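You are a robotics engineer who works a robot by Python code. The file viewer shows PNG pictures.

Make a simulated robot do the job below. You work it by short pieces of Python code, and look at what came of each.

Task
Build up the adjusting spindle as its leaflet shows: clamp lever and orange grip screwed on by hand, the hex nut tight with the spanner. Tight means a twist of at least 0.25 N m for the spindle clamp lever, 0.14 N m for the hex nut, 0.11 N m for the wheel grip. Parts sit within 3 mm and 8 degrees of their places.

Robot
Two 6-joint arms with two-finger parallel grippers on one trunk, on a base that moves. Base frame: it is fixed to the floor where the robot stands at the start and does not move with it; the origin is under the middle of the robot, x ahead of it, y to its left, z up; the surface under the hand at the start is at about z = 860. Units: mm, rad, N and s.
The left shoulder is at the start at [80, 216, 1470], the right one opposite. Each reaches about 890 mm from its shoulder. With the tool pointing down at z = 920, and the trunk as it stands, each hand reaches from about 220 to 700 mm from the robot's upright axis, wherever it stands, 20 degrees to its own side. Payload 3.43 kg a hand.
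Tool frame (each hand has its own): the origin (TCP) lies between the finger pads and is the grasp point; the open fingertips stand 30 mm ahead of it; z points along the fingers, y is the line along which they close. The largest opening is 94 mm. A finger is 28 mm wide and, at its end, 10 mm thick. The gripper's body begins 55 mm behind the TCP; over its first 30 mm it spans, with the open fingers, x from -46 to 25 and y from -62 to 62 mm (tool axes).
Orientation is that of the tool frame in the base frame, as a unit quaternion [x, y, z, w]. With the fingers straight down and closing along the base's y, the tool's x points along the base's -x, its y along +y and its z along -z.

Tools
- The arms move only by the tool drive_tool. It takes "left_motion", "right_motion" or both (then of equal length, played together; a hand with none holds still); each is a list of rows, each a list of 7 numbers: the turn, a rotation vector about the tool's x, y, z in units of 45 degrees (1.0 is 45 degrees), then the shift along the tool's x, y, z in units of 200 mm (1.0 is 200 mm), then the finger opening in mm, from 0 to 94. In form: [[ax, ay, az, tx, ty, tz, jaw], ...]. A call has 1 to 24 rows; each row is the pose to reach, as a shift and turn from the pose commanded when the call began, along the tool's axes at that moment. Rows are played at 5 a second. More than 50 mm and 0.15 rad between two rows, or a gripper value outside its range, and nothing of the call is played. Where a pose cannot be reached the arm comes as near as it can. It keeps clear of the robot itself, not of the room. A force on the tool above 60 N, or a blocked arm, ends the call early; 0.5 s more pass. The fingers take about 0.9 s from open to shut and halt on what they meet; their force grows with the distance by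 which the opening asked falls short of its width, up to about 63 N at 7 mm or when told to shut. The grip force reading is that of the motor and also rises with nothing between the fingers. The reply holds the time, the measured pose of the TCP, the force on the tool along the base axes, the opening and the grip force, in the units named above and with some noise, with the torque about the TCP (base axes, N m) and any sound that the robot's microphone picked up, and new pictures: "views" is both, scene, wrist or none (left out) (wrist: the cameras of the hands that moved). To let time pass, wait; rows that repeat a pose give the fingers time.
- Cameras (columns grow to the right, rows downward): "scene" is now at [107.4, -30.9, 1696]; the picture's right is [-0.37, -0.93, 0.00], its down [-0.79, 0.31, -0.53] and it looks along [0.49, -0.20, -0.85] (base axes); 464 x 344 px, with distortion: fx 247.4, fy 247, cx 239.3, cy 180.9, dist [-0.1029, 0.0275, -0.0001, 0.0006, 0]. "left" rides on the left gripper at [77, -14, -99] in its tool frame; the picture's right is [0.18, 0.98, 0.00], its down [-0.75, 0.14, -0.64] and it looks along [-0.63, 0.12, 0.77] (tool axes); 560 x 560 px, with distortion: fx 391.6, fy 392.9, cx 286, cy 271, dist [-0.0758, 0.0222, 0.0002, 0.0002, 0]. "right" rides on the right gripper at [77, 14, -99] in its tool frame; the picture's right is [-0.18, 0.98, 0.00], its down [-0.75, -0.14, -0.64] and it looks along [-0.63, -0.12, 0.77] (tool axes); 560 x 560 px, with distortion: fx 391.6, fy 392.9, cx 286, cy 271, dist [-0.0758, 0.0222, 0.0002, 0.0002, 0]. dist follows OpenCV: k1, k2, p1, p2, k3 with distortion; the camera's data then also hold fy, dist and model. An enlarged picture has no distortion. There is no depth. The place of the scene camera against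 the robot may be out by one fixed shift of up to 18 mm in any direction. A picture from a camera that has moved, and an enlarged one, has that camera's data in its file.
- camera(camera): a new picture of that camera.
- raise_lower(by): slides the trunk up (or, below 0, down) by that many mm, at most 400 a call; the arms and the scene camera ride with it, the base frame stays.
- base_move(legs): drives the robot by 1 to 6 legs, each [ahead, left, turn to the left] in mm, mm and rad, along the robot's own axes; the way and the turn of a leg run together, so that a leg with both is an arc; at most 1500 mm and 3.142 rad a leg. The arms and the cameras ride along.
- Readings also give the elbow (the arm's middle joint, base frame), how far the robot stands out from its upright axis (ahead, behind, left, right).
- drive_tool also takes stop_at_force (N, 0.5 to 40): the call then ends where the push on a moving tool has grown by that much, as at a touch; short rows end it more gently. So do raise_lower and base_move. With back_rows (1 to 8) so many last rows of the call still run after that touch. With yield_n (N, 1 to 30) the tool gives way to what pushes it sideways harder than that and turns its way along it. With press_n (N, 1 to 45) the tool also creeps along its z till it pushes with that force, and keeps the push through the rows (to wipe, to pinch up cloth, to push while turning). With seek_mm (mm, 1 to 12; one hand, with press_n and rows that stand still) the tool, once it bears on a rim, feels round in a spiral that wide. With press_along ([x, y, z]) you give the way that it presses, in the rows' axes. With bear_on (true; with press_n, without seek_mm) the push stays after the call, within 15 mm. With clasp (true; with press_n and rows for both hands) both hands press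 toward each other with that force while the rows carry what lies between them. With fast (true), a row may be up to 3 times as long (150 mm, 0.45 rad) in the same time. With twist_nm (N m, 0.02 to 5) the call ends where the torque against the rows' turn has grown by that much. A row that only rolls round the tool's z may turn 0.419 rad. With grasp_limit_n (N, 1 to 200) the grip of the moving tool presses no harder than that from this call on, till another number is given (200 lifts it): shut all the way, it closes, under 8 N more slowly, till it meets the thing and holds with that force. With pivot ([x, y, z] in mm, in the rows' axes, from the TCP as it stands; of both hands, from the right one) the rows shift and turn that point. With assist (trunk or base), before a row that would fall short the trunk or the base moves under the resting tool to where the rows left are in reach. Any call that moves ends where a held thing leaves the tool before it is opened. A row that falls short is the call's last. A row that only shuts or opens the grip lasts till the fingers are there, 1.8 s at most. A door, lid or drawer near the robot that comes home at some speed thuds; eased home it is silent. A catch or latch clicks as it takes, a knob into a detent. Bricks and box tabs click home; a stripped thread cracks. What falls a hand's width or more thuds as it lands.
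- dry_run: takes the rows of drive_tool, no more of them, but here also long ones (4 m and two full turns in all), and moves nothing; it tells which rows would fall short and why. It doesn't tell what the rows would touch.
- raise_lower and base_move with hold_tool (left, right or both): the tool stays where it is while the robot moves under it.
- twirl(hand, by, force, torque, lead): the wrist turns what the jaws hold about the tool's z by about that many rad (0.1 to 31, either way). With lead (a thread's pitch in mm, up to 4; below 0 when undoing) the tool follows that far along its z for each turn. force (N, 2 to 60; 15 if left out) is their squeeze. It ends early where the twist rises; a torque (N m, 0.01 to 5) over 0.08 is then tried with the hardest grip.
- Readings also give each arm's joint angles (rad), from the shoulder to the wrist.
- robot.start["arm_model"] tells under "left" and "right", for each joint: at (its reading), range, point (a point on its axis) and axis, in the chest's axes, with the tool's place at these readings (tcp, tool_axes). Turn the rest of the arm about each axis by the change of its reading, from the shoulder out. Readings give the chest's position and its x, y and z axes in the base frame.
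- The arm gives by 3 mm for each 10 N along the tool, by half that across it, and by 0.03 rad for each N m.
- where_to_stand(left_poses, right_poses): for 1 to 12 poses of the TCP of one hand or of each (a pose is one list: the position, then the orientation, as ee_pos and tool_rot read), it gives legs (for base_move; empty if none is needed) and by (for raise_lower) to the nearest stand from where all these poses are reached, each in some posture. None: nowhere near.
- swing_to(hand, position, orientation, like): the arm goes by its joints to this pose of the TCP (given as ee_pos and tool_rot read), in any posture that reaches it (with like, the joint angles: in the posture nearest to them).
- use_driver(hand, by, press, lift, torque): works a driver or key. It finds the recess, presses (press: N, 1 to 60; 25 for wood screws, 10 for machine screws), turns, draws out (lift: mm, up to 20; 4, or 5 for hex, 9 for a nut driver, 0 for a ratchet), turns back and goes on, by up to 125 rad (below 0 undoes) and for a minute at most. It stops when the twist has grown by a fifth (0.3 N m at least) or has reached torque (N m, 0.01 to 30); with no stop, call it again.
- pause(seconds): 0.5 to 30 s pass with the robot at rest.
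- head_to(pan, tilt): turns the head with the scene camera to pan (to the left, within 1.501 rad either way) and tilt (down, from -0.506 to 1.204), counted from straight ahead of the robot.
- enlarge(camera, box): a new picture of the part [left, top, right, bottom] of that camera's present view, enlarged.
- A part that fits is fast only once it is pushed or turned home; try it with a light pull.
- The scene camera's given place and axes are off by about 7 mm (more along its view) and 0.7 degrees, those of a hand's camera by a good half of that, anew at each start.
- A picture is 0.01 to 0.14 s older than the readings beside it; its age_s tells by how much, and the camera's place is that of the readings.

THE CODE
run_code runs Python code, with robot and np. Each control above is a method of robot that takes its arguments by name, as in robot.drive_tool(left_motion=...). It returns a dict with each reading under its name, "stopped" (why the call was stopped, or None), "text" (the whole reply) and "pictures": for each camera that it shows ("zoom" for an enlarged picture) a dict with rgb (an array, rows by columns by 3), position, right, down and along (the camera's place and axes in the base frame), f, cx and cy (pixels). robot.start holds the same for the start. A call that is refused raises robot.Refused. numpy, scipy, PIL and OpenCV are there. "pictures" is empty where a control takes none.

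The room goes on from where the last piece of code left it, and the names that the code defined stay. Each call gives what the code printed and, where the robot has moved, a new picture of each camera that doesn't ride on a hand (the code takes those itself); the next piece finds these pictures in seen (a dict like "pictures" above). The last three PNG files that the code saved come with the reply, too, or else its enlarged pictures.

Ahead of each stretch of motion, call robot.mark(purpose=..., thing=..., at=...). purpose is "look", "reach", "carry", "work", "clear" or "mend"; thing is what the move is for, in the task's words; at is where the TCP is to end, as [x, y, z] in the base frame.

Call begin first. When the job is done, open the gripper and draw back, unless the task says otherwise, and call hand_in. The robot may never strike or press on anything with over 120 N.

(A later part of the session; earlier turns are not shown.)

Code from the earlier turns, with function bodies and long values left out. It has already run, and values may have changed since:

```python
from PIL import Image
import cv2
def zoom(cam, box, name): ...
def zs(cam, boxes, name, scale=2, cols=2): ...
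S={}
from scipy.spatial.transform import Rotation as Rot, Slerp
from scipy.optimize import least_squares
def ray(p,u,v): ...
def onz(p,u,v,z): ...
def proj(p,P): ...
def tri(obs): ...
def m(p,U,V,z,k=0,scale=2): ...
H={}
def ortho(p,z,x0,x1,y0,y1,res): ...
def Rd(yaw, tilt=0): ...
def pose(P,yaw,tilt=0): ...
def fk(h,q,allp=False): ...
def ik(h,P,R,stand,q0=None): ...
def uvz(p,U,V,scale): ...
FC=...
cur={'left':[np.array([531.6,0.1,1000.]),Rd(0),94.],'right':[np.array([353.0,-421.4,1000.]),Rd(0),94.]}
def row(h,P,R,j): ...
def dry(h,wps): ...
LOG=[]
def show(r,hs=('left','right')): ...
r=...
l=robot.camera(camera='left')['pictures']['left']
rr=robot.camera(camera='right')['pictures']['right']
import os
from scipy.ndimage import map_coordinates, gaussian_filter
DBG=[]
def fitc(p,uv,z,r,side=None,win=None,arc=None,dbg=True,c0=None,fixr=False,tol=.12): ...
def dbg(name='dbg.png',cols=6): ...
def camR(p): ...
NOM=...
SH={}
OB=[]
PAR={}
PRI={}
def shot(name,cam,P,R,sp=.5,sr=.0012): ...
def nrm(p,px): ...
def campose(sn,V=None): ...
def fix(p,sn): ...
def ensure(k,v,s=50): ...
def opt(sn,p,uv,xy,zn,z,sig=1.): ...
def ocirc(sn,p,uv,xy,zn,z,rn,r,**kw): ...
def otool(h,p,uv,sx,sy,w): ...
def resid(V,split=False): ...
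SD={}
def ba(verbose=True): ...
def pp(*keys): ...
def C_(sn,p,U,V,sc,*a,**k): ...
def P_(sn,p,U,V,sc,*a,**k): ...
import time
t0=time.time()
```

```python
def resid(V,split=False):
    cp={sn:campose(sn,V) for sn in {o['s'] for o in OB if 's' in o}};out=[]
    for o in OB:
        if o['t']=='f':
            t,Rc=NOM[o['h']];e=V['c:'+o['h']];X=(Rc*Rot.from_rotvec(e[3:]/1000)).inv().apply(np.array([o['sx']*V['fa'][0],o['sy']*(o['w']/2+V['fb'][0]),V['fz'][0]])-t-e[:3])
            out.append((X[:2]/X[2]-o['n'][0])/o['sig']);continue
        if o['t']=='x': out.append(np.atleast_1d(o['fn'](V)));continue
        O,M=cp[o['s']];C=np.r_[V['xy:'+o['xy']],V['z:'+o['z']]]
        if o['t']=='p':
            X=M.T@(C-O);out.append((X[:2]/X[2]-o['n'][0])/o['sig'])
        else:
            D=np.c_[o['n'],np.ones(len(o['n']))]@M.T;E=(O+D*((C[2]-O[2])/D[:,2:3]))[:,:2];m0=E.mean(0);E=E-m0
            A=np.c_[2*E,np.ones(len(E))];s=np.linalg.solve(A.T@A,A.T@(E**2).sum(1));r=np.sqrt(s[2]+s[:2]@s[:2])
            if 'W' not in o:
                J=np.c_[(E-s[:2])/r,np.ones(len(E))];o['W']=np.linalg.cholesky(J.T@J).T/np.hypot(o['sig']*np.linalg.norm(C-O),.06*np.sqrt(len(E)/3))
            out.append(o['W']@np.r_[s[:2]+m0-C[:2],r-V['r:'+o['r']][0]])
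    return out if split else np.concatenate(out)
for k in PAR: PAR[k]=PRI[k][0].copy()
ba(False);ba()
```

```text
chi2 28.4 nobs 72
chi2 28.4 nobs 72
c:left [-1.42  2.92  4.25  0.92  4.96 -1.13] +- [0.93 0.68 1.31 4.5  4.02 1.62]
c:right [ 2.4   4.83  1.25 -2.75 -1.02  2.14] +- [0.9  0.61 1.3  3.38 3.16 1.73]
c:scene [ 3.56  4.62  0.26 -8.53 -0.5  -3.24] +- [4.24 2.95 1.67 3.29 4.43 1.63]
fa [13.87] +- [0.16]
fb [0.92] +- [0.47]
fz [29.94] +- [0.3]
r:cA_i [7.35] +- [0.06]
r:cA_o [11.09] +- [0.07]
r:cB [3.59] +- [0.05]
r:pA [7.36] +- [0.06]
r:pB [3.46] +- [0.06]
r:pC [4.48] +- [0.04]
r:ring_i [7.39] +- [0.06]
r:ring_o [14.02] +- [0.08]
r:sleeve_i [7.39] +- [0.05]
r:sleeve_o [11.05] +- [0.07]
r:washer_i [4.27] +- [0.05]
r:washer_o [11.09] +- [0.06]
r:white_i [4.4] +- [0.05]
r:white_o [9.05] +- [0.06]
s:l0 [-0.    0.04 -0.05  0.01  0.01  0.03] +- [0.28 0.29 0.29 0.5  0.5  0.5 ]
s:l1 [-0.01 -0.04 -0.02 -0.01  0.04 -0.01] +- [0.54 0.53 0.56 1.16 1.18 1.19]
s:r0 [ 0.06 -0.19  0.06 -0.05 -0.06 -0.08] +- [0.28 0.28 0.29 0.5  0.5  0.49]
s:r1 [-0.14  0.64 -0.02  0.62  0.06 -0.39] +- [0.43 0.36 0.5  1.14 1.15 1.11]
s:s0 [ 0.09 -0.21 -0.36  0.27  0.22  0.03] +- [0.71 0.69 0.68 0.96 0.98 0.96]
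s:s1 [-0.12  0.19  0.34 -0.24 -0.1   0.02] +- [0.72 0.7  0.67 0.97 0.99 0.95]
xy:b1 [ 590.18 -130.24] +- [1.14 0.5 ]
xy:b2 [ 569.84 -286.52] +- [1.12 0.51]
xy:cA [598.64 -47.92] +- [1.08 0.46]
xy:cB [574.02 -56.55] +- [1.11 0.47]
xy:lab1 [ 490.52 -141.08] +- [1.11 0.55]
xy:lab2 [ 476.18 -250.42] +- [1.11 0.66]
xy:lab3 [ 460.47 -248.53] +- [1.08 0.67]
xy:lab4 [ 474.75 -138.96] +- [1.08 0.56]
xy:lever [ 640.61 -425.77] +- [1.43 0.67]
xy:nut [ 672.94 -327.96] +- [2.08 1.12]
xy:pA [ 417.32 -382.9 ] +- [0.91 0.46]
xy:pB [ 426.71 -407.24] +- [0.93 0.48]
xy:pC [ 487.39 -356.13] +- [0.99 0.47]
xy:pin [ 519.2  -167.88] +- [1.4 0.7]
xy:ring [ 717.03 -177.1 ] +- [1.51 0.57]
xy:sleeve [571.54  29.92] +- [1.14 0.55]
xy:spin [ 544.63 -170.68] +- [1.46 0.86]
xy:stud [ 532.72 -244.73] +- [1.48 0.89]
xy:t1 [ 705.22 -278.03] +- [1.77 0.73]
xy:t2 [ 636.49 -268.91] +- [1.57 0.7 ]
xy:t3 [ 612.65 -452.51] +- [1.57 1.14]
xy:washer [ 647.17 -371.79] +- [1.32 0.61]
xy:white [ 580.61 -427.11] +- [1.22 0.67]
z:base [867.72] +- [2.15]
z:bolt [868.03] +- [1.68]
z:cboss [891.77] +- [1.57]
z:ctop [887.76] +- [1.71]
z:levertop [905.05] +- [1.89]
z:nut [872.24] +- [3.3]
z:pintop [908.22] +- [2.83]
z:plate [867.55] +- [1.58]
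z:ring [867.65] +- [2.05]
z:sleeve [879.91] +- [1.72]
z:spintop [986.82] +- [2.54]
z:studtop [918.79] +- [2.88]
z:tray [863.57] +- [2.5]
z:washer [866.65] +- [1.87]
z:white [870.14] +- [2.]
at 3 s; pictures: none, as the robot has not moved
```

```python
ensure('z:table',860,1.5)
ocirc('r1',H['r1b'],None,'white','table',860,'white_o',9,side='near',win=1.5)
ocirc('l0',H['l0z2'],None,'sleeve','table',860,'sleeve_o',11,side='near',win=1.5)
ocirc('r0',H['r0z'],None,'pA','table',860,'pA',7.4,arc=[(130,230)],win=1.5)
ocirc('l1',H['l1b'],None,'ring','table',860,'ring_o',14,side='near',win=1.5)
ocirc('s0',S['ring'],None,'ring','table',860,'ring_o',14,side='near',win=1.5)
for sn,p in (('s0',S['base']),('s1',S['base1'])):
    ocirc(sn,p,None,'spin','block',888,'spin',7,side='near',win=1.5)
    ocirc(sn,p,None,'pin','block',888,'pin',3,side='near',win=1.2)
dbg();ba(False);pp('z:','spin','pin','stud','xy:p')
A,B,Cc=[PAR['xy:'+k] for k in('pA','pB','pC')]
ux=(Cc-A)/np.linalg.norm(Cc-A);uy=np.array([-ux[1],ux[0]]);print('AC',np.linalg.norm(Cc-A),np.degrees(np.arctan2(ux[1],ux[0])),'B',(B-A)@ux,(B-A)@uy)
p=fix(H['r0z'],'r0');im=p['rgb'].astype(int)
mk=((im[...,2]-im[...,1]>35)&(im[...,2]>95)).astype(np.uint8)
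cs,_=cv2.findContours(mk,cv2.RETR_EXTERNAL,cv2.CHAIN_APPROX_NONE);c=max(cs,key=len)[:,0]
E=np.array([onz(p,u,v,PAR['z:plate'][0])[:2]-A for u,v in c]);E=np.c_[E@ux,E@uy]
print(E.min(0),E.max(0))
for sgn in (1,-1):
    k=(E[:,0]>10)&(E[:,0]<72)&(E[:,1]*sgn>0);f=np.polyfit(E[k,0],E[k,1],1);print(f,np.degrees(np.arctan(f[0])))
M=cv2.moments(E.astype(np.float32));print('cog',M['m10']/M['m00'],M['m01']/M['m00'],M['m00'])
```

```text
chi2 32.7 nobs 81
r:pin [3.11] +- [0.37]
r:spin [7.1] +- [0.37]
xy:pA [ 417.18 -382.85] +- [0.72 0.42]
xy:pB [ 426.56 -407.15] +- [0.73 0.44]
xy:pC [ 487.24 -356.06] +- [0.78 0.44]
xy:pin [ 518.  -167.6] +- [0.95 0.45]
xy:spin [ 543.83 -170.89] +- [0.98 0.46]
xy:stud [ 532.69 -244.96] +- [1.35 0.79]
z:base [867.44] +- [1.77]
z:block [888.81] +- [1.44]
z:bolt [868.21] +- [1.26]
z:cboss [891.76] +- [1.22]
z:ctop [887.72] +- [1.41]
z:levertop [904.99] +- [1.35]
z:nut [872.13] +- [2.99]
z:pintop [910.8] +- [1.72]
z:plate [867.76] +- [1.05]
z:ring [867.81] +- [1.06]
z:sleeve [879.77] +- [1.06]
z:spintop [988.02] +- [1.61]
z:studtop [918.64] +- [2.63]
z:table [859.85] +- [1.06]
z:tray [863.41] +- [2.07]
z:washer [866.57] +- [1.17]
z:white [869.85] +- [1.06]
AC 75.00304147971745 20.927958895550244 B 0.07987637292905715 -26.042875493105534
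[-17.01 -36.93] [86.7  17.09]
[-0.07 17.03] -3.8789079925073544
[  0.33 -37.52] 18.47544261500115
cog 28.30775742330376 -5.960534442572921 3858.407800401885
at 3 s; pictures: dbg.png
```

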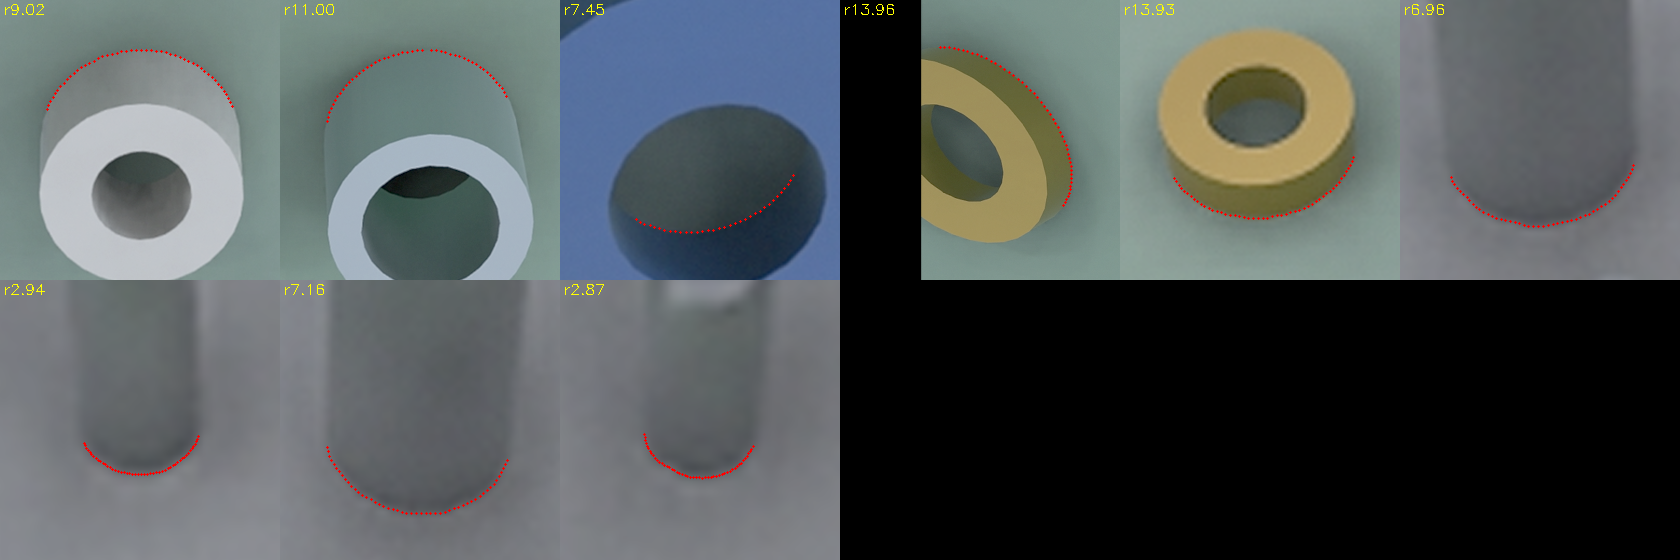

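```python
from scipy.ndimage import gaussian_filter1d
def path(h,wps,v=40,w=.14,rnd=15,nmin=2,jaw_end=1.):
    P0,R0,j0=cur[h];Ps=[P0]+[np.array(p[0],float) for p in wps];Rs=[R0]+[p[1] for p in wps];js=[j0]+[p[2] for p in wps]
    L=[max(np.linalg.norm(Ps[i+1]-Ps[i]),(Rs[i].inv()*Rs[i+1]).magnitude()*v/w,.01) for i in range(len(wps))]
    s=np.r_[0,np.cumsum(L)];ss=np.linspace(0,s[-1],600)
    D=np.c_[np.array(Ps),np.array([(R0.inv()*R).as_rotvec() for R in Rs]),js];D=np.stack([np.interp(ss,s,D[:,k]) for k in range(7)],1)
    if len(wps)>1 and rnd:
        E=np.r_[2*D[0]-D[:0:-1],D,2*D[-1]-D[-2::-1]];D=gaussian_filter1d(E,min(rnd/s[-1]*600,140),axis=0)[599:1199]
    c=np.r_[0,np.cumsum(np.maximum(np.linalg.norm(np.diff(D[:,:3],axis=0),axis=1)/v,np.linalg.norm(np.diff(D[:,3:6],axis=0),axis=1)/w)+1e-9)]
    for n in range(nmin,200):
        sp=np.array([min(1,(i+.8)/2.2,(n-i-.3)/2.4) for i in range(n)])
        if sp.sum()>=c[-1]: break
    t=np.cumsum(sp)/sp.sum()*c[-1];Q=np.stack([np.interp(t,c,D[:,k]) for k in range(7)],1)
    return [(q[:3],R0*Rot.from_rotvec(q[3:6]),float(np.clip(q[6],0,94))) for q in Q]
LAST={}
def play(seqs,quiet=False,**kw):
    n=max(len(s) for s in seqs.values());seqs={h:s+[s[-1]]*(n-len(s)) for h,s in seqs.items()}
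    for a in range(0,n,24):
        r=robot.drive_tool(**{h+'_motion':[row(h,*q) for q in s[a:a+24]] for h,s in seqs.items()},**kw);LAST['r']=r
        for h,s in seqs.items():
            P,R,j=s[a:a+24][-1];cur[h]=[np.array(P,float),R,j];Pm=np.array(r[h+'_ee_pos']);Rm=Rot.from_quat(r[h+'_tool_rot'])
            r[h+'_cmd']=np.array(P,float)
            if r['stopped'] or 'press_n' in kw or 'yield_n' in kw or np.linalg.norm(Pm-P)>4:
                cur[h]=[Pm,Rm,j];print('  (pose estimate reset to the reading; aim was',np.array(P),')')
        if r['stopped']: break
    show(r,tuple(seqs))
    for h in seqs: print('  fk',tcpfk(h,r)[0])
    return r
STAND=[159.3,-.6,.0014]
def tcpfk(h,r):
    p,R=fk(h,r[h+'_joint angles']);Rb=Rot.from_euler('z',STAND[2])
    return Rb.apply(p)+[STAND[0],STAND[1],1508-r['trunk travel left (down, up)'][1]],Rb*Rot.from_matrix(R)
def go(h,wps,v=40,w=.14,rnd=15,nmin=2,check=True,**kw):
    s=path(h,wps,v,w,rnd,nmin)
    if check:
        k=np.unique(np.linspace(0,len(s)-1,min(24,len(s))).round().astype(int))
        t=robot.dry_run(**{h+'_motion':[row(h,*s[i]) for i in k]})['text']
        if 'every row' not in t: raise RuntimeError(t)
    return play({h:s},**kw)
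NS=[1]
def snap(h,name=None,r=None):
    r=r or LAST['r'];NS[0]+=1;sn=h[0]+str(NS[0]);p=robot.camera(camera=h)['pictures'][h];H[sn]=p
    if h=='scene': shot(sn,h,p['position'],camR(p),.8)
    else: shot(sn,h,*tcpfk(h,r),.35,.001);SH[sn]['r']=r
    if name: Image.fromarray(cv2.resize(p['rgb'],None,fx=1.6,fy=1.6,interpolation=cv2.INTER_CUBIC)).save(name)
    return sn
def zat(sn,P,half):
    p=fix(H[sn],sn);u,v=proj(p,P)[0];d=np.linalg.norm(np.array(P)-p['position']);hh,ww=p['rgb'].shape[:2]
    s=max(half*p['f']/((np.array(P)-p['position'])@p['along']),hh/12);sx=s*ww/hh
    u=np.clip(u,sx,ww-sx);v=np.clip(v,s,hh-s)
    return robot.enlarge(camera=SH[sn]['cam'],box=[int(u-sx),int(v-s),int(u+sx),int(v+s)])['pictures']['zoom']
def tile(ps,name,scale=1.5,cols=2,gamma=1):
    ims=[cv2.resize(((p['rgb']/255.)**gamma*255).astype(np.uint8),None,fx=scale,fy=scale,interpolation=cv2.INTER_CUBIC) for p in ps]
    h=max(i.shape[0] for i in ims);w=max(i.shape[1] for i in ims);out=np.zeros((h*((len(ims)+cols-1)//cols),w*min(cols,len(ims)),3),np.uint8)
    for k,i in enumerate(ims): out[(k//cols)*h:(k//cols)*h+i.shape[0],(k%cols)*w:(k%cols)*w+i.shape[1]]=i
    Image.fromarray(out).save(name)
def X(xy,z): return np.r_[PAR['xy:'+xy],PAR['z:'+z] if isinstance(z,str) else z]
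cur['left']=[np.array([690.5,.6,1036.8]),Rd(.08),94.];cur['right']=[np.array([513.,-421.6,1036.8]),Rd(.08),94.]
G=A+40*ux-4.45*uy;yawp=20.93+7.3;print(G)
robot.mark(purpose='reach',thing='blue clamp plate',at=[*G,891.5])
r=go('right',[([*G,935],Rd(yawp),64)])
sn=snap('right','z1.png');print(sn,H[sn]['position'],campose(sn,{})[0]);print(r['trunk travel left (down, up)'])
```

```text
[ 456.13 -372.72]
t 4.8 stopped: None
  right [457.8, -371.7, 937.2] rpy [ 0.11 -0.03 28.24] F [0.2, 0.3, 0.4] M [-0.02, -0.01, -0.02] w 65.5 g 0.0 q [0.627, -0.244, 0.0, 1.915, 0.0, -1.67, -1.117]
  {"right joints allow a turn about the tool's z of": [4.014, -1.745], 'chest position': [159.6, -1.0, 1507.2], 'right_cmd': array([ 456.13, -372.72,  935.  ])}
  fk [ 456.87 -373.11  936.61]
r2 [ 380.2 -395.2 1035. ] [ 381.92 -396.99 1035.55]
[-839.0, 1.0]
at 5 s; pictures: scene, z1.png
```

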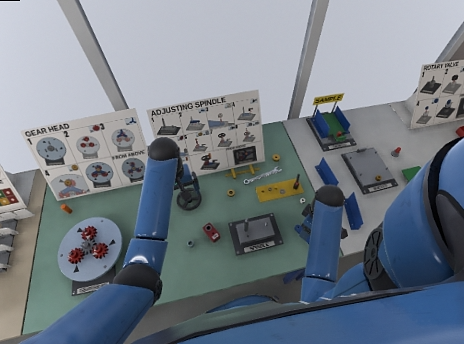

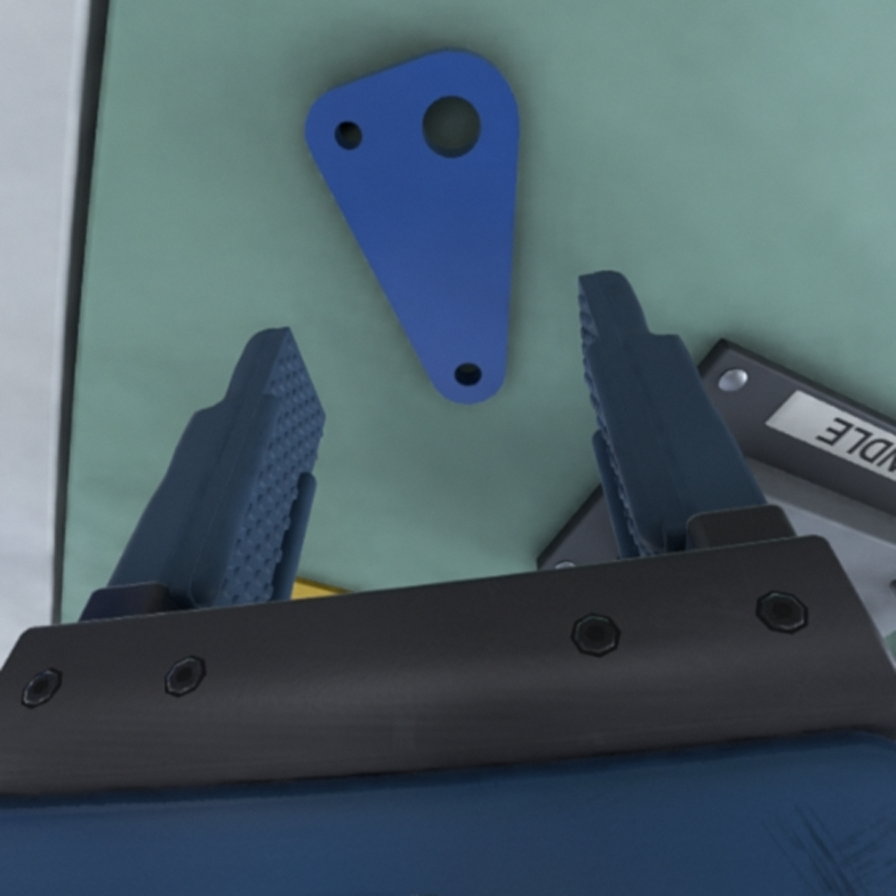

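```python
p2=robot.camera(camera='right')['pictures']['right'];print(p2['position'],p2['age_s'])
for pp_ in (H[sn],p2):
    print([fitc(fix(pp_,sn),None,PAR['z:plate'][0],PAR['r:'+k][0],c0=PAR['xy:'+k],win=2,dbg=False)[:2] for k in('pA','pB','pC')])
for k in('pA','pB','pC'):
    z=zat(sn,X(k,'plate'),14);print(ocirc(sn,z,None,k,'plate',0,k,0,win=2),PAR['xy:'+k])
z=zat(sn,X('lab3','base'),35);tile([z],'z1.png');dbg()
```

```text
[ 380.2 -395.2 1035. ] 0.114
[(array([ 416.7 , -383.51]), np.float64(7.269738098225487)), (array([ 426.17, -407.73]), np.float64(3.3163029664506354)), (array([ 486.46, -356.58]), np.float64(4.23018383374308))]
[(array([ 416.7 , -383.51]), np.float64(7.2718325853339945)), (array([ 426.17, -407.73]), np.float64(3.319420421922139)), (array([ 486.45, -356.58]), np.float64(4.233758966193451))]
(array([ 416.8 , -383.34]), np.float64(7.391388720984299)) [ 417.18 -382.85]
(array([ 426.22, -407.56]), np.float64(3.5226489819630467)) [ 426.56 -407.15]
(array([ 486.68, -356.29]), np.float64(4.510387335691454)) [ 487.24 -356.06]
at 5 s; pictures: z1.png, dbg.png
```

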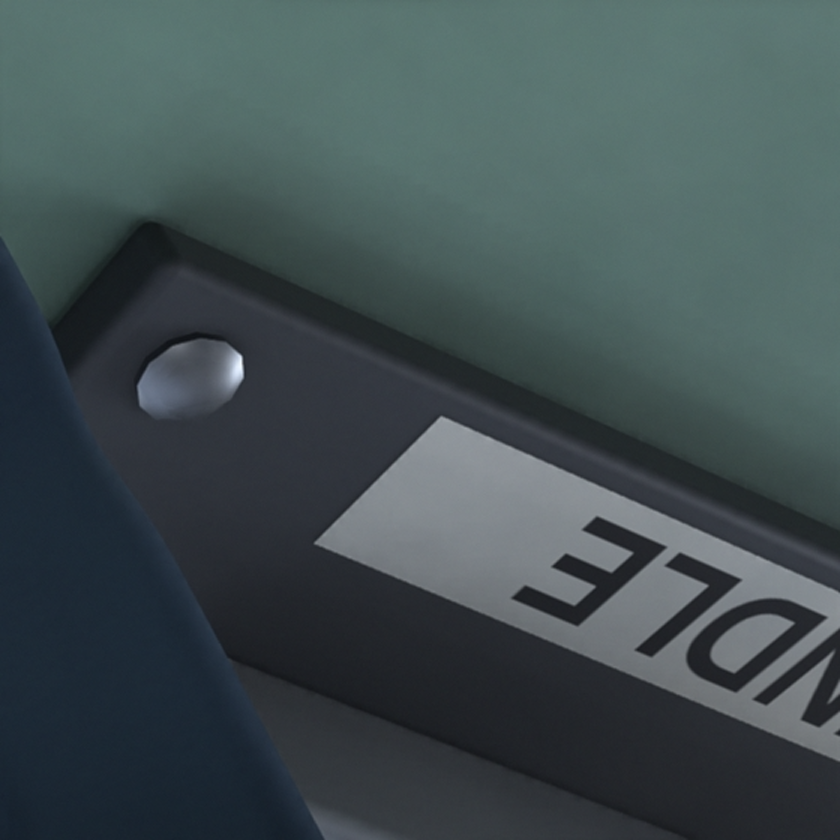

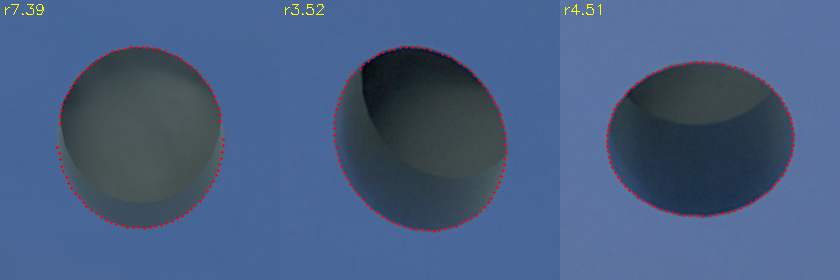

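```python
P_(sn,z,441,416,1.5,'lab3','base',867);P_(sn,z,314,544,1.5,'lab2','base',867)
ba(False);pp('z:t','z:p','xy:p','c:r','s:r')
A,B,Cc=[PAR['xy:'+k] for k in('pA','pB','pC')];ux=(Cc-A)/np.linalg.norm(Cc-A);uy=np.array([-ux[1],ux[0]])
G=A+40*ux-4.45*uy
r=go('right',[([*(G+[-.5,.3]),890.5],Rd(yawp),58)],v=18)
```

```text
chi2 42.1 nobs 86
c:right [ 2.4   5.03  1.27 -3.09 -2.36  2.76] +- [0.63 0.48 0.88 2.42 2.29 1.44]
s:r0 [-0.06 -0.2   0.05 -0.06 -0.01  0.1 ] +- [0.26 0.25 0.27 0.49 0.49 0.48]
s:r1 [-0.33  0.59 -0.01  0.5   0.22  0.14] +- [0.35 0.34 0.48 1.13 1.13 1.06]
s:r2 [ 0.31  0.06  0.06  0.31 -0.22 -1.35] +- [0.24 0.28 0.28 0.98 0.98 0.82]
xy:pA [ 417.19 -383.13] +- [0.58 0.29]
xy:pB [ 426.56 -407.4 ] +- [0.59 0.29]
xy:pC [ 487.22 -356.3 ] +- [0.62 0.3 ]
xy:pin [ 517.84 -167.7 ] +- [0.83 0.42]
z:pintop [910.8] +- [1.63]
z:plate [867.65] +- [0.94]
z:table [859.7] +- [0.94]
z:tray [863.27] +- [1.97]
t 6.3 stopped: None
  right [457.1, -372.3, 890.1] rpy [ 0.11 -0.03 28.24] F [0.4, 0.4, -0.3] M [-0.01, 0.0, -0.02] w 58.7 g 0.1 q [0.627, -0.236, 0.0, 1.766, 0.0, -1.531, -1.117]
  {"right joints allow a turn about the tool's z of": [4.014, -1.745], 'chest position': [159.6, -0.9, 1507.2], 'right_cmd': array([ 455.64, -372.67,  890.5 ])}
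  fk [ 455.74 -372.28  891.33]
at 6 s; pictures: scene
```

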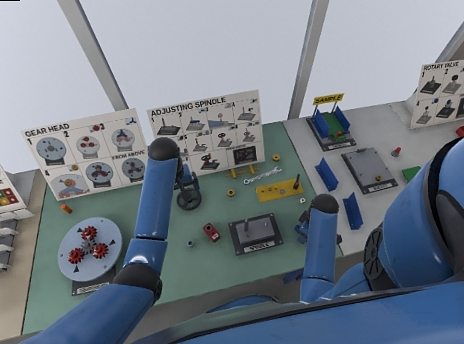

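```python
sn=snap('right')
for k in('pA','pB','pC'):
    z=zat(sn,X(k,'plate'),14);print(ocirc(sn,z,None,k,'plate',0,k,0,win=2),PAR['xy:'+k])
DBG.clear()
def jaw(h,j,**kw): return play({h:[(cur[h][0],cur[h][1],j)]},**kw)
r=jaw('right',0,grasp_limit_n=25)
sn=snap('right','z1.png')
for k in('pA','pB','pC'):
    z=zat(sn,X(k,'plate'),14);print(fitc(fix(z,sn),None,PAR['z:plate'][0],PAR['r:'+k][0],c0=PAR['xy:'+k],win=2.5,dbg=False)[:2])
```

```text
(array([ 417.64, -382.94]), np.float64(7.4697323360552925)) [ 417.19 -383.13]
(array([ 427.03, -407.44]), np.float64(3.5679691042263455)) [ 426.56 -407.4 ]
(array([ 488.29, -356.09]), np.float64(4.539182796256461)) [ 487.22 -356.3 ]
t 7.9 stopped: None
  right [456.7, -372.2, 889.9] rpy [ 0.22 -0.06 28.24] F [0.0, 0.6, -0.6] M [-0.01, -0.01, 0.02] w 42.8 g 21.5 q [0.627, -0.236, 0.0, 1.766, 0.0, -1.531, -1.117]
  {'left_mean force': [0.15, 0.32, -0.37], 'right_mean force': [0.2, -0.15, -0.07], "right joints allow a turn about the tool's z of": [4.014, -1.745], 'chest position': [159.7, -1.0, 1507.2], 'right_cmd': array([ 455.64, -372.67,  890.5 ])}
  fk [ 455.74 -372.28  891.33]
(array([ 417.66, -381.77]), np.float64(7.471177271718092))
(array([ 426.86, -406.33]), np.float64(3.568281994464342))
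(array([ 488.52, -355.4 ]), np.float64(4.538706038608697))
at 8 s; pictures: scene, z1.png
```

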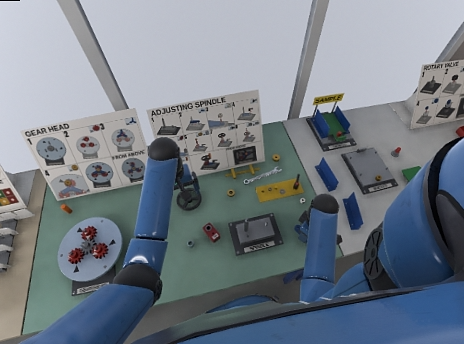

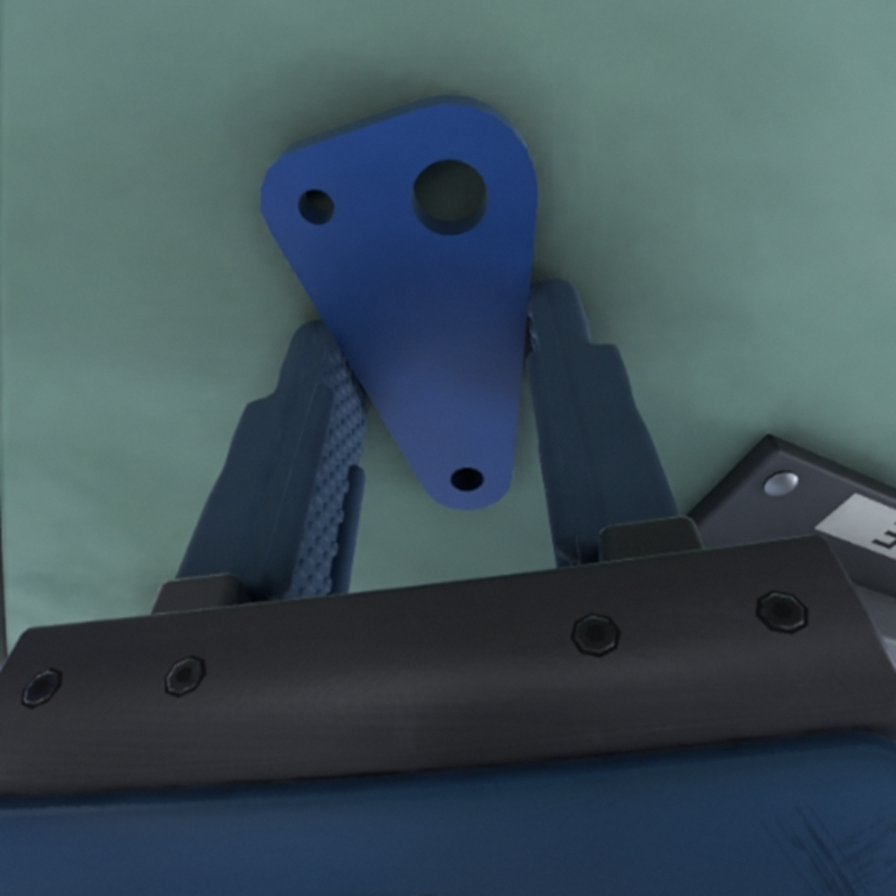

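```python
for s_ in SH.values():
    if 'r' in s_: s_['sp']=.5;s_['sr']=.0015
ba(False);pp('z:t','z:pl','xy:p','c:r','s:r')
def tool_of(sn):
    s=SH[sn];d=PAR.get('s:'+sn,np.zeros(6));return s['P']+d[:3],Rot.from_rotvec(d[3:]/1000)*s['R']
shot('Tright','right',[0,0,0],Rd(0));shot('Tleft','left',[0,0,0],Rd(0))   # hand-fixed frame: axes like base at yaw 0
def held(sn,c,z,r,half=None,**kw):
    h=SH[sn]['cam'];P,R=tool_of(sn);zp=zat(sn,P+(R*Rd(0).inv()).apply([*c[:2],z]),half or max(r*1.6,12))
    c,r,_=fitc(fix(zp,'T'+h),None,z,r,c0=c,**kw);return c,r
P3,R3=tool_of('r3');zpl=PAR['z:plate'][0]-P3[2];HP={}
for k in('pA','pB','pC'):
    HP[k],r_=held(sn,(R3*Rd(0).inv()).inv().apply(X(k,'plate')-P3),zpl,PAR['r:'+k][0],win=2.5,dbg=False);print(k,HP[k],r_,zpl)
def ang(v): return np.degrees(np.arctan2(v[1],v[0]))
def rz(v,a): a=np.radians(a);return np.array([v[0]*np.cos(a)-v[1]*np.sin(a),v[0]*np.sin(a)+v[1]*np.cos(a)])
yawT=-97.47-ang(HP['pC']-HP['pA']);T=PAR['xy:spin']-rz(HP['pA'],yawT);print(yawT,T,np.linalg.norm(HP['pC']-HP['pA']))
robot.mark(purpose='carry',thing='blue clamp plate',at=[*T,920])
P0=cur['right'][0]
r=go('right',[(P0+[0,0,40],Rd(yawp),0),([*(T+[-14,-42]),1026],Rd(yawT),0)],w=.135)
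sn=snap('right','z1.png')
for k in('pA','pB','pC'): print(k,held(sn,HP[k],zpl,PAR['r:'+k][0],win=2.5,dbg=False))
```

```text
chi2 44.2 nobs 89
c:right [ 2.41  4.84  1.5  -3.74 -1.16  2.76] +- [0.62 0.46 0.89 2.23 2.18 1.41]
s:r0 [ 0.05 -0.2   0.12 -0.04 -0.07 -0.01] +- [0.26 0.26 0.27 0.49 0.49 0.48]
s:r1 [-0.33  0.62  0.08  0.53  0.26 -0.06] +- [0.35 0.34 0.48 1.13 1.12 1.07]
s:r2 [ 0.35  0.07  0.33  0.44 -0.37 -2.45] +- [0.24 0.28 0.31 1.43 1.44 0.98]
s:r3 [-0.09  0.07 -0.61 -0.1   0.2   1.01] +- [0.28 0.3  0.3  1.45 1.41 1.03]
xy:pA [ 417.32 -383.03] +- [0.59 0.27]
xy:pB [ 426.67 -407.29] +- [0.6  0.28]
xy:pC [ 487.34 -356.24] +- [0.62 0.29]
xy:pin [ 517.98 -167.73] +- [0.83 0.42]
z:plate [867.89] +- [0.93]
z:table [859.92] +- [0.94]
z:tray [863.43] +- [1.97]
pA [-38.31   9.62] 7.411379212824828 -22.829562697964093
pB [-41.75 -16.15] 3.5364224084251727 -22.829562697964093
pC [36.05 -0.44] 4.509618425965419 -22.829562697964093
-89.76820445875414 [ 534.35 -209.36] 75.0453337052805
t 11.9 stopped: None
  right [521.3, -250.1, 1026.2] rpy [  0.     0.   -89.76] F [0.8, 0.0, -0.6] M [-0.02, 0.0, -0.02] w 42.8 g 21.1 q [0.127, -0.168, 0.0, 2.135, 0.0, -1.967, 1.442]
  {"right joints allow a turn about the tool's z of": [1.571, -4.363], 'chest position': [159.8, -1.0, 1507.2], 'right_cmd': array([ 520.35, -251.36, 1026.  ])}
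  fk [ 520.37 -251.46 1027.21]
pA (array([-38.3 ,   9.62]), np.float64(7.435412754056211))
pB (array([-41.74, -16.16]), np.float64(3.54964391945141))
pC (array([36.05, -0.45]), np.float64(4.528554724727804))
at 12 s; pictures: scene, z1.png
```

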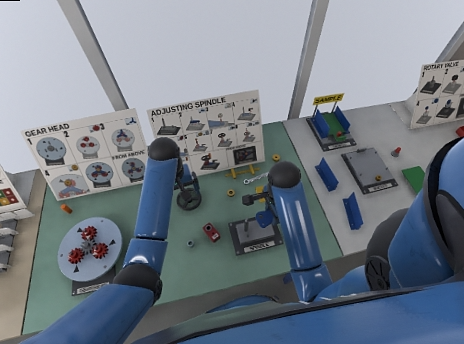

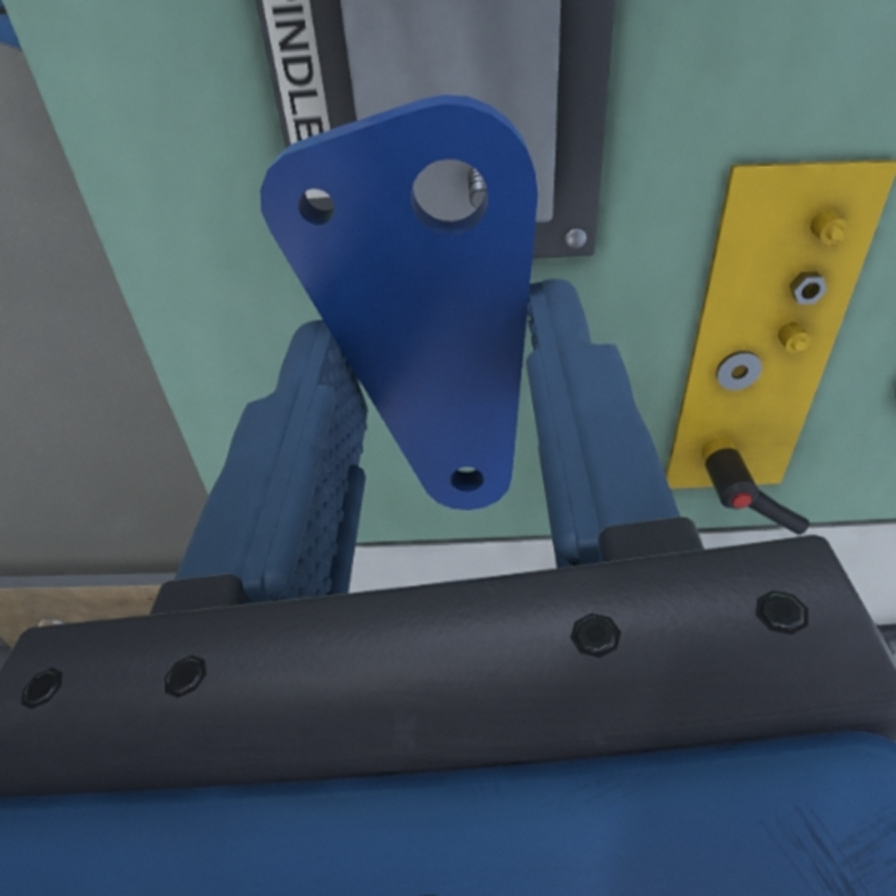

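```python
z5=[zat(sn,X('washer','washer'),20),zat(sn,X('nut','nut'),20),zat(sn,X('lever',890)+[15,-5,0],42),zat(sn,X('b2','bolt'),20)]
tile(z5,'z1.png',gamma=.7)
print(ocirc(sn,z5[0],None,'washer','washer',0,'washer_o',0,win=2),ocirc(sn,z5[0],None,'washer','washer',0,'washer_i',0,win=1.5),PAR['xy:washer'])
ss=snap('scene');zs2=[zat(ss,X('spin',950)+[0,-25,0],65)];tile(zs2,'z2.png',scale=3,gamma=.8);dbg();print(sn,ss)
```

```text
(array([ 646.73, -372.08]), np.float64(11.090394626255812)) (array([ 646.73, -372.06]), np.float64(4.28892131221253)) [ 647.36 -371.84]
r5 s6
at 12 s; pictures: z1.png, z2.png, dbg.png
```

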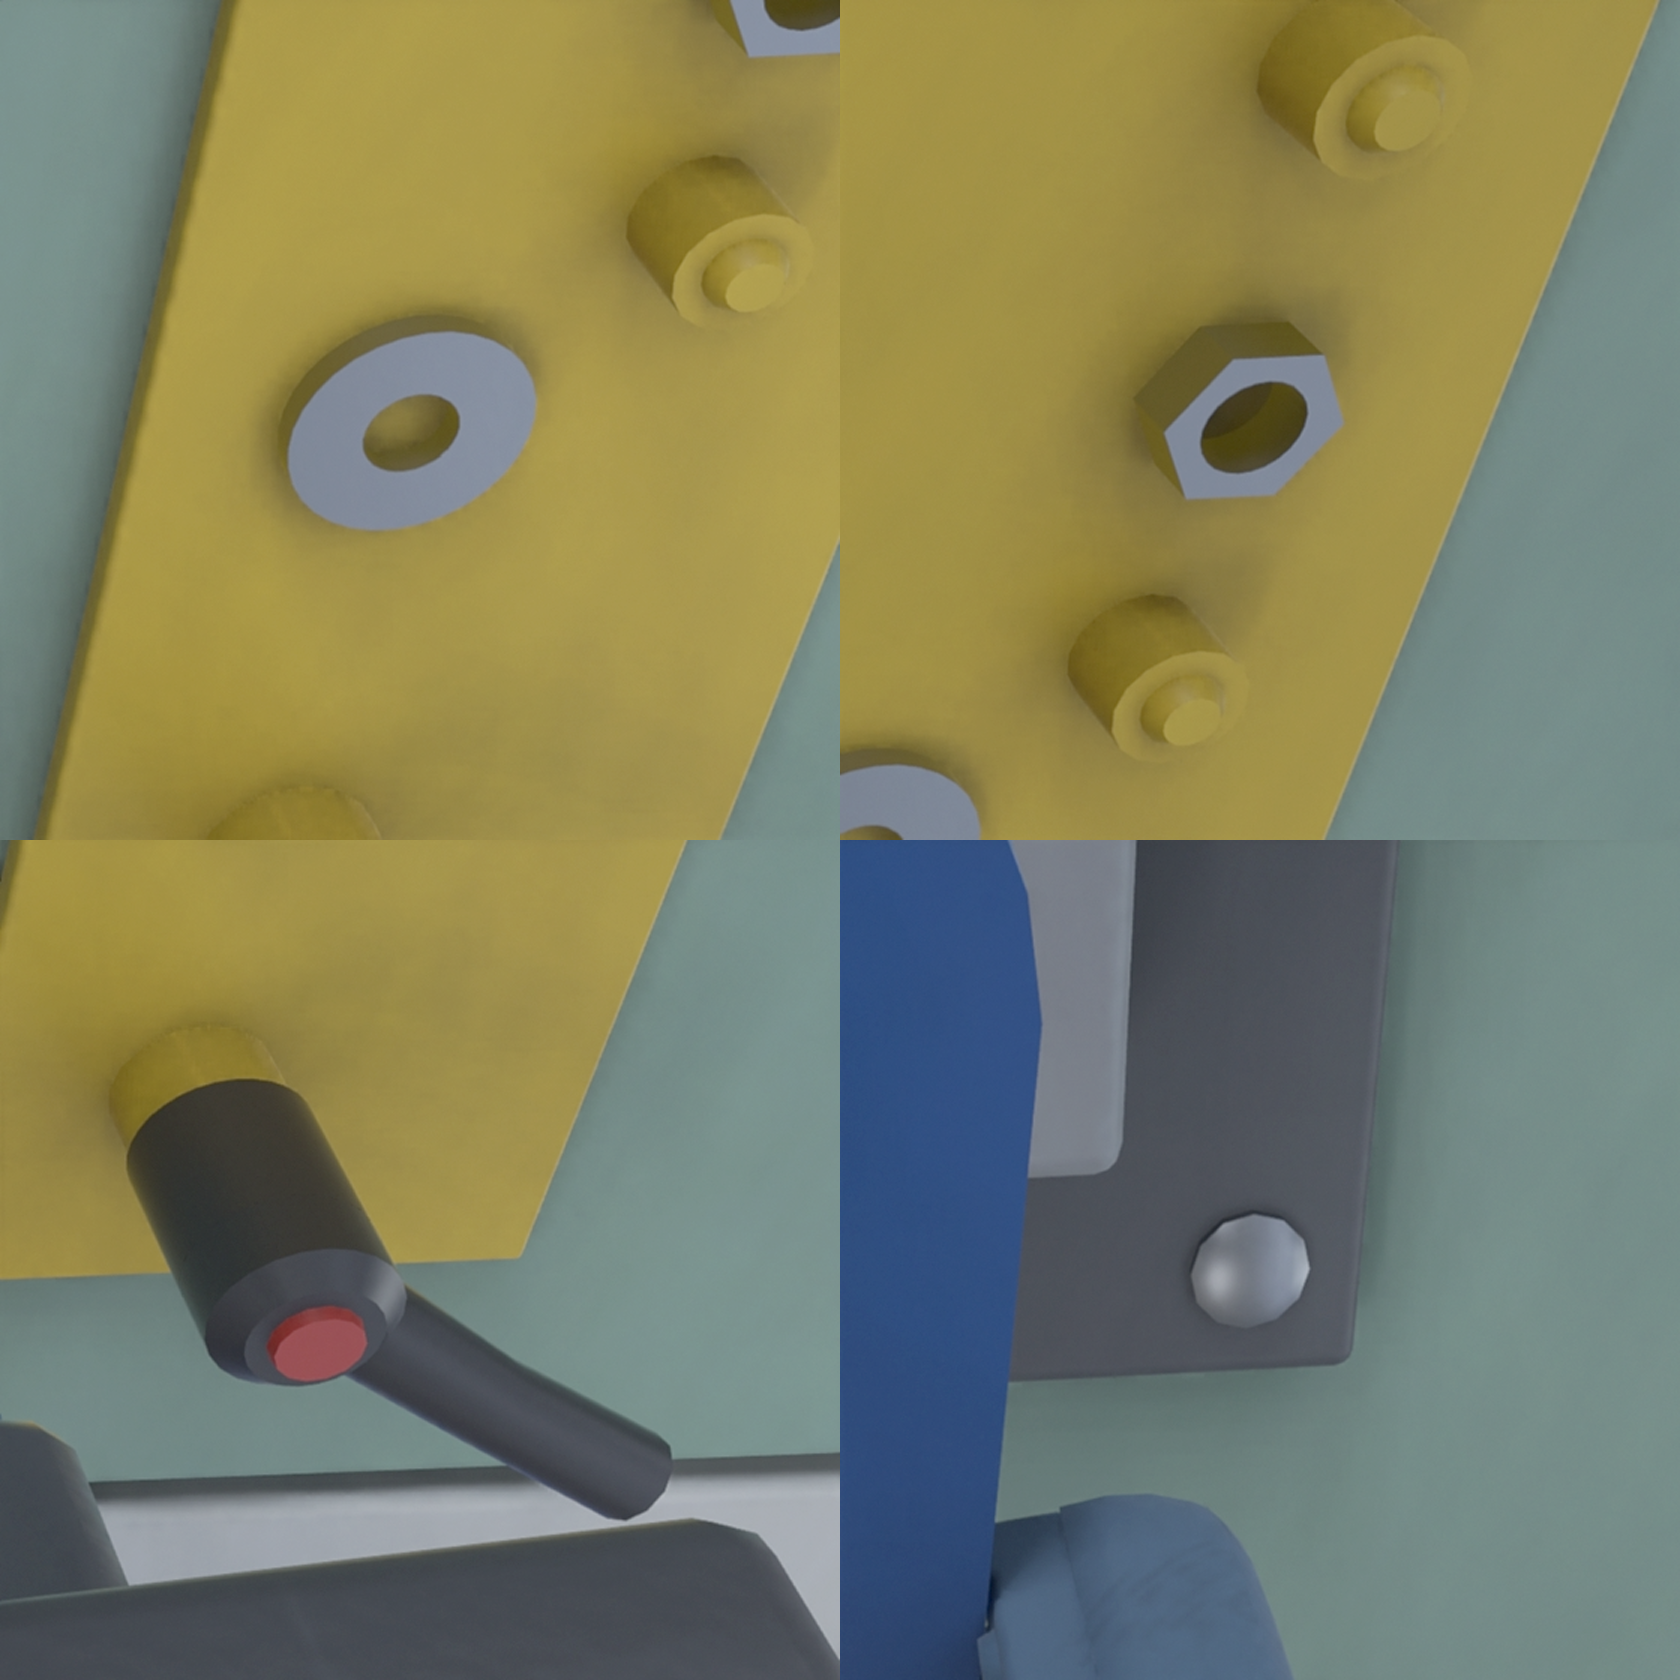

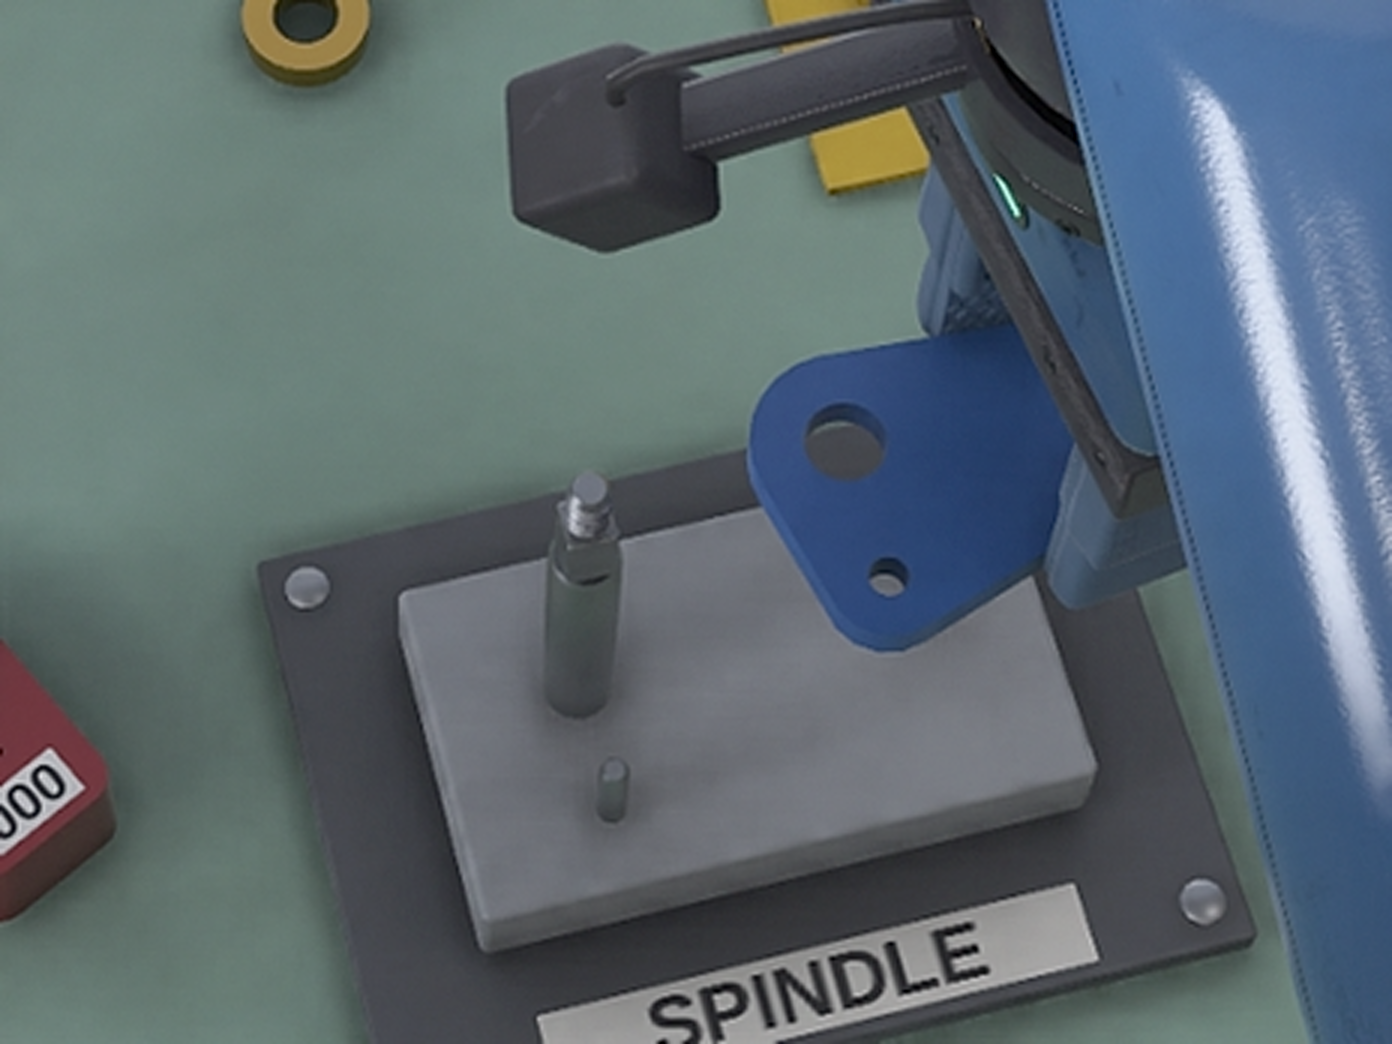

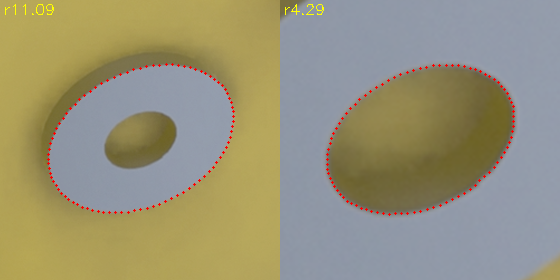

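```python
C_('r5',z5[1],1254,427,1.5,'nut','nut',0,'nut_i',4.3)
P_('r5',z5[2],320,1348,1.5,'lever','levertop',0);P_('r5',z5[3],1250,1271,1.5,'b2','bolt',0,sig=1.5)
P_('r5',z5[2],522,1257,1.5,'t4','tray',0,sig=1.5);P_('r1',H['r1c'],157,1363,1.5,'t4','tray',0,sig=1.5)
P_('r5',z5[1],1193,722,1.5,'peg1','pegtop',880,sig=1.5);P_('r1',H['r1d'],1358,1451,1.5,'peg1','pegtop',880,sig=1.5);P_('r5',z5[1],1403,123,1.5,'peg2','pegtop',880,sig=1.5)
ocirc('r5',z5[0],None,'washer','tray',0,'washer_o',0,side='near',win=1)
for s_,z_ in (('r5',z5[2]),('r1',H['r1c'])): ocirc(s_,z_,None,'lever','leverbot',873,'lever',10,side='near',win=2)
P_('r5',z5[2],648,1481,1.5,'htip','htip',905,sig=6);P_('r1',H['r1c'],222,1598,1.5,'htip','htip',905,sig=6);P_('s1',S['tray1'],1699,108,2,'htip','htip',905,sig=3)
z=zs2[0]
C_('s6',z,845,441,3,'hA','hpl',1004,'pA',0);C_('s6',z,888,577,3,'hB','hpl',1004,'pB',0)
P_('s6',z,589,488,3,'spin','spintop',0,sig=.7);P_('s6',z,307,587,3,'b1','bolt',0,sig=.7);P_('s6',z,1075,884,3,'lab2','base',0,sig=.7);P_('s6',z,1100,960,3,'lab3','base',0,sig=.7)
for k,k2 in (('pA','hA'),('pB','hB')): ocirc('r5',zat('r5',X(k2,'hpl'),13),None,k2,'hpl',0,k,0,win=2)
def basegeo(V):
    d=(V['xy:lab2']-V['xy:lab1'])+(V['xy:lab3']-V['xy:lab4'])+(V['xy:b2']-V['xy:b1']);d=d/np.linalg.norm(d);n=np.array([-d[1],d[0]])
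    return np.r_[V['xy:stud']-V['xy:spin']-75*d,V['xy:pin']-V['xy:spin']+26*n]/.1
OB.append(dict(t='x',fn=basegeo))
dbg();ba(False);pp('z:','spin','pin','stud','c:r','s:r','lever','white','nut','washer','htip')
zpl=PAR['z:plate'][0]-tool_of('r3')[0][2]
for k in('pA','pB','pC'): HP[k],r_=held('r5',HP[k],zpl,PAR['r:'+k][0],win=2.5,dbg=False);print(k,HP[k],r_)
BY=ang(PAR['xy:stud']-PAR['xy:spin']);yawT=BY-ang(HP['pC']-HP['pA']);T=PAR['xy:spin']-rz(HP['pA'],yawT);print(BY,yawT,T,zpl)
r=go('right',[([*T,1023],Rd(yawT),0)],v=20)
sn=snap('right');ss=snap('scene');za=zat(sn,X('spin',985),30);zb=zat(ss,X('spin',980),30);tile([za,zb],'z1.png',scale=1.8,gamma=.8)
```

```text
chi2 59.9 nobs 114
c:right [ 2.01  4.24  1.79 -2.07  1.67  3.73] +- [0.38 0.3  0.57 1.5  1.44 1.24]
r:lever [9.98] +- [0.15]
r:nut_i [4.25] +- [0.06]
r:pin [3.03] +- [0.27]
r:spin [7.05] +- [0.27]
r:washer_i [4.27] +- [0.04]
r:washer_o [11.07] +- [0.04]
r:white_i [4.39] +- [0.04]
r:white_o [9.03] +- [0.05]
s:r0 [ 0.16 -0.3   0.13 -0.1  -0.09 -0.04] +- [0.25 0.23 0.26 0.49 0.49 0.48]
s:r1 [-0.3   0.5  -0.05  0.73  0.16 -0.17] +- [0.33 0.3  0.39 1.09 1.1  0.98]
s:r2 [ 0.3   0.13  0.45  0.6  -0.36 -2.77] +- [0.23 0.24 0.29 1.42 1.43 0.95]
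s:r3 [-0.27  0.23 -0.46  0.01  0.11  0.74] +- [0.24 0.24 0.29 1.45 1.41 1.02]
s:r5 [-0.07  0.07 -0.13  0.24 -0.19  0.35] +- [0.31 0.29 0.31 0.93 0.95 0.88]
xy:htip [ 676.81 -452.82] +- [1.18 1.04]
xy:lever [ 640.94 -425.75] +- [0.39 0.36]
xy:nut [ 673.71 -328.28] +- [0.69 0.66]
xy:pin [ 517.9  -167.45] +- [0.52 0.33]
xy:spin [ 543.68 -170.84] +- [0.52 0.33]
xy:stud [ 533.83 -245.22] +- [0.5  0.34]
xy:washer [ 646.97 -371.57] +- [0.37 0.32]
xy:white [ 580.73 -426.89] +- [0.38 0.3 ]
z:base [867.7] +- [0.63]
z:block [889.22] +- [1.06]
z:bolt [868.15] +- [0.74]
z:cboss [891.38] +- [0.86]
z:ctop [887.3] +- [1.06]
z:hpl [1003.92] +- [0.74]
z:htip [903.91] +- [1.49]
z:leverbot [873.66] +- [0.71]
z:levertop [904.12] +- [0.66]
z:nut [870.5] +- [1.21]
z:pegtop [876.26] +- [0.73]
z:pintop [911.48] +- [1.24]
z:plate [867.59] +- [0.6]
z:ring [867.56] +- [0.61]
z:sleeve [879.54] +- [0.61]
z:spintop [988.76] +- [1.15]
z:studtop [916.75] +- [1.15]
z:table [859.62] +- [0.61]
z:tray [863.65] +- [0.68]
z:washer [866.61] +- [0.66]
z:white [869.65] +- [0.62]
pA [-37.99   9.44] 7.435917386221864
pB [-41.44 -16.35] 3.5441962860506493
pC [36.3  -0.54] 4.526360503998153
-97.54429099846219 -89.89627255226719 [ 534.31 -208.85] -23.27504438777578
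t 13.3 stopped: None
  right [533.7, -208.7, 1023.3] rpy [  0.     0.   -89.68] F [0.3, 0.3, -1.2] M [-0.04, -0.04, 0.01] w 42.8 g 20.8 q [-0.021, -0.14, 0.0, 2.096, 0.0, -1.957, 1.588]
  {"right joints allow a turn about the tool's z of": [1.396, -4.538], 'chest position': [159.7, -1.0, 1507.2], 'right_cmd': array([ 534.31, -208.85, 1023.  ])}
  fk [ 533.46 -209.41 1023.29]
at 13 s; pictures: scene, dbg.png
```

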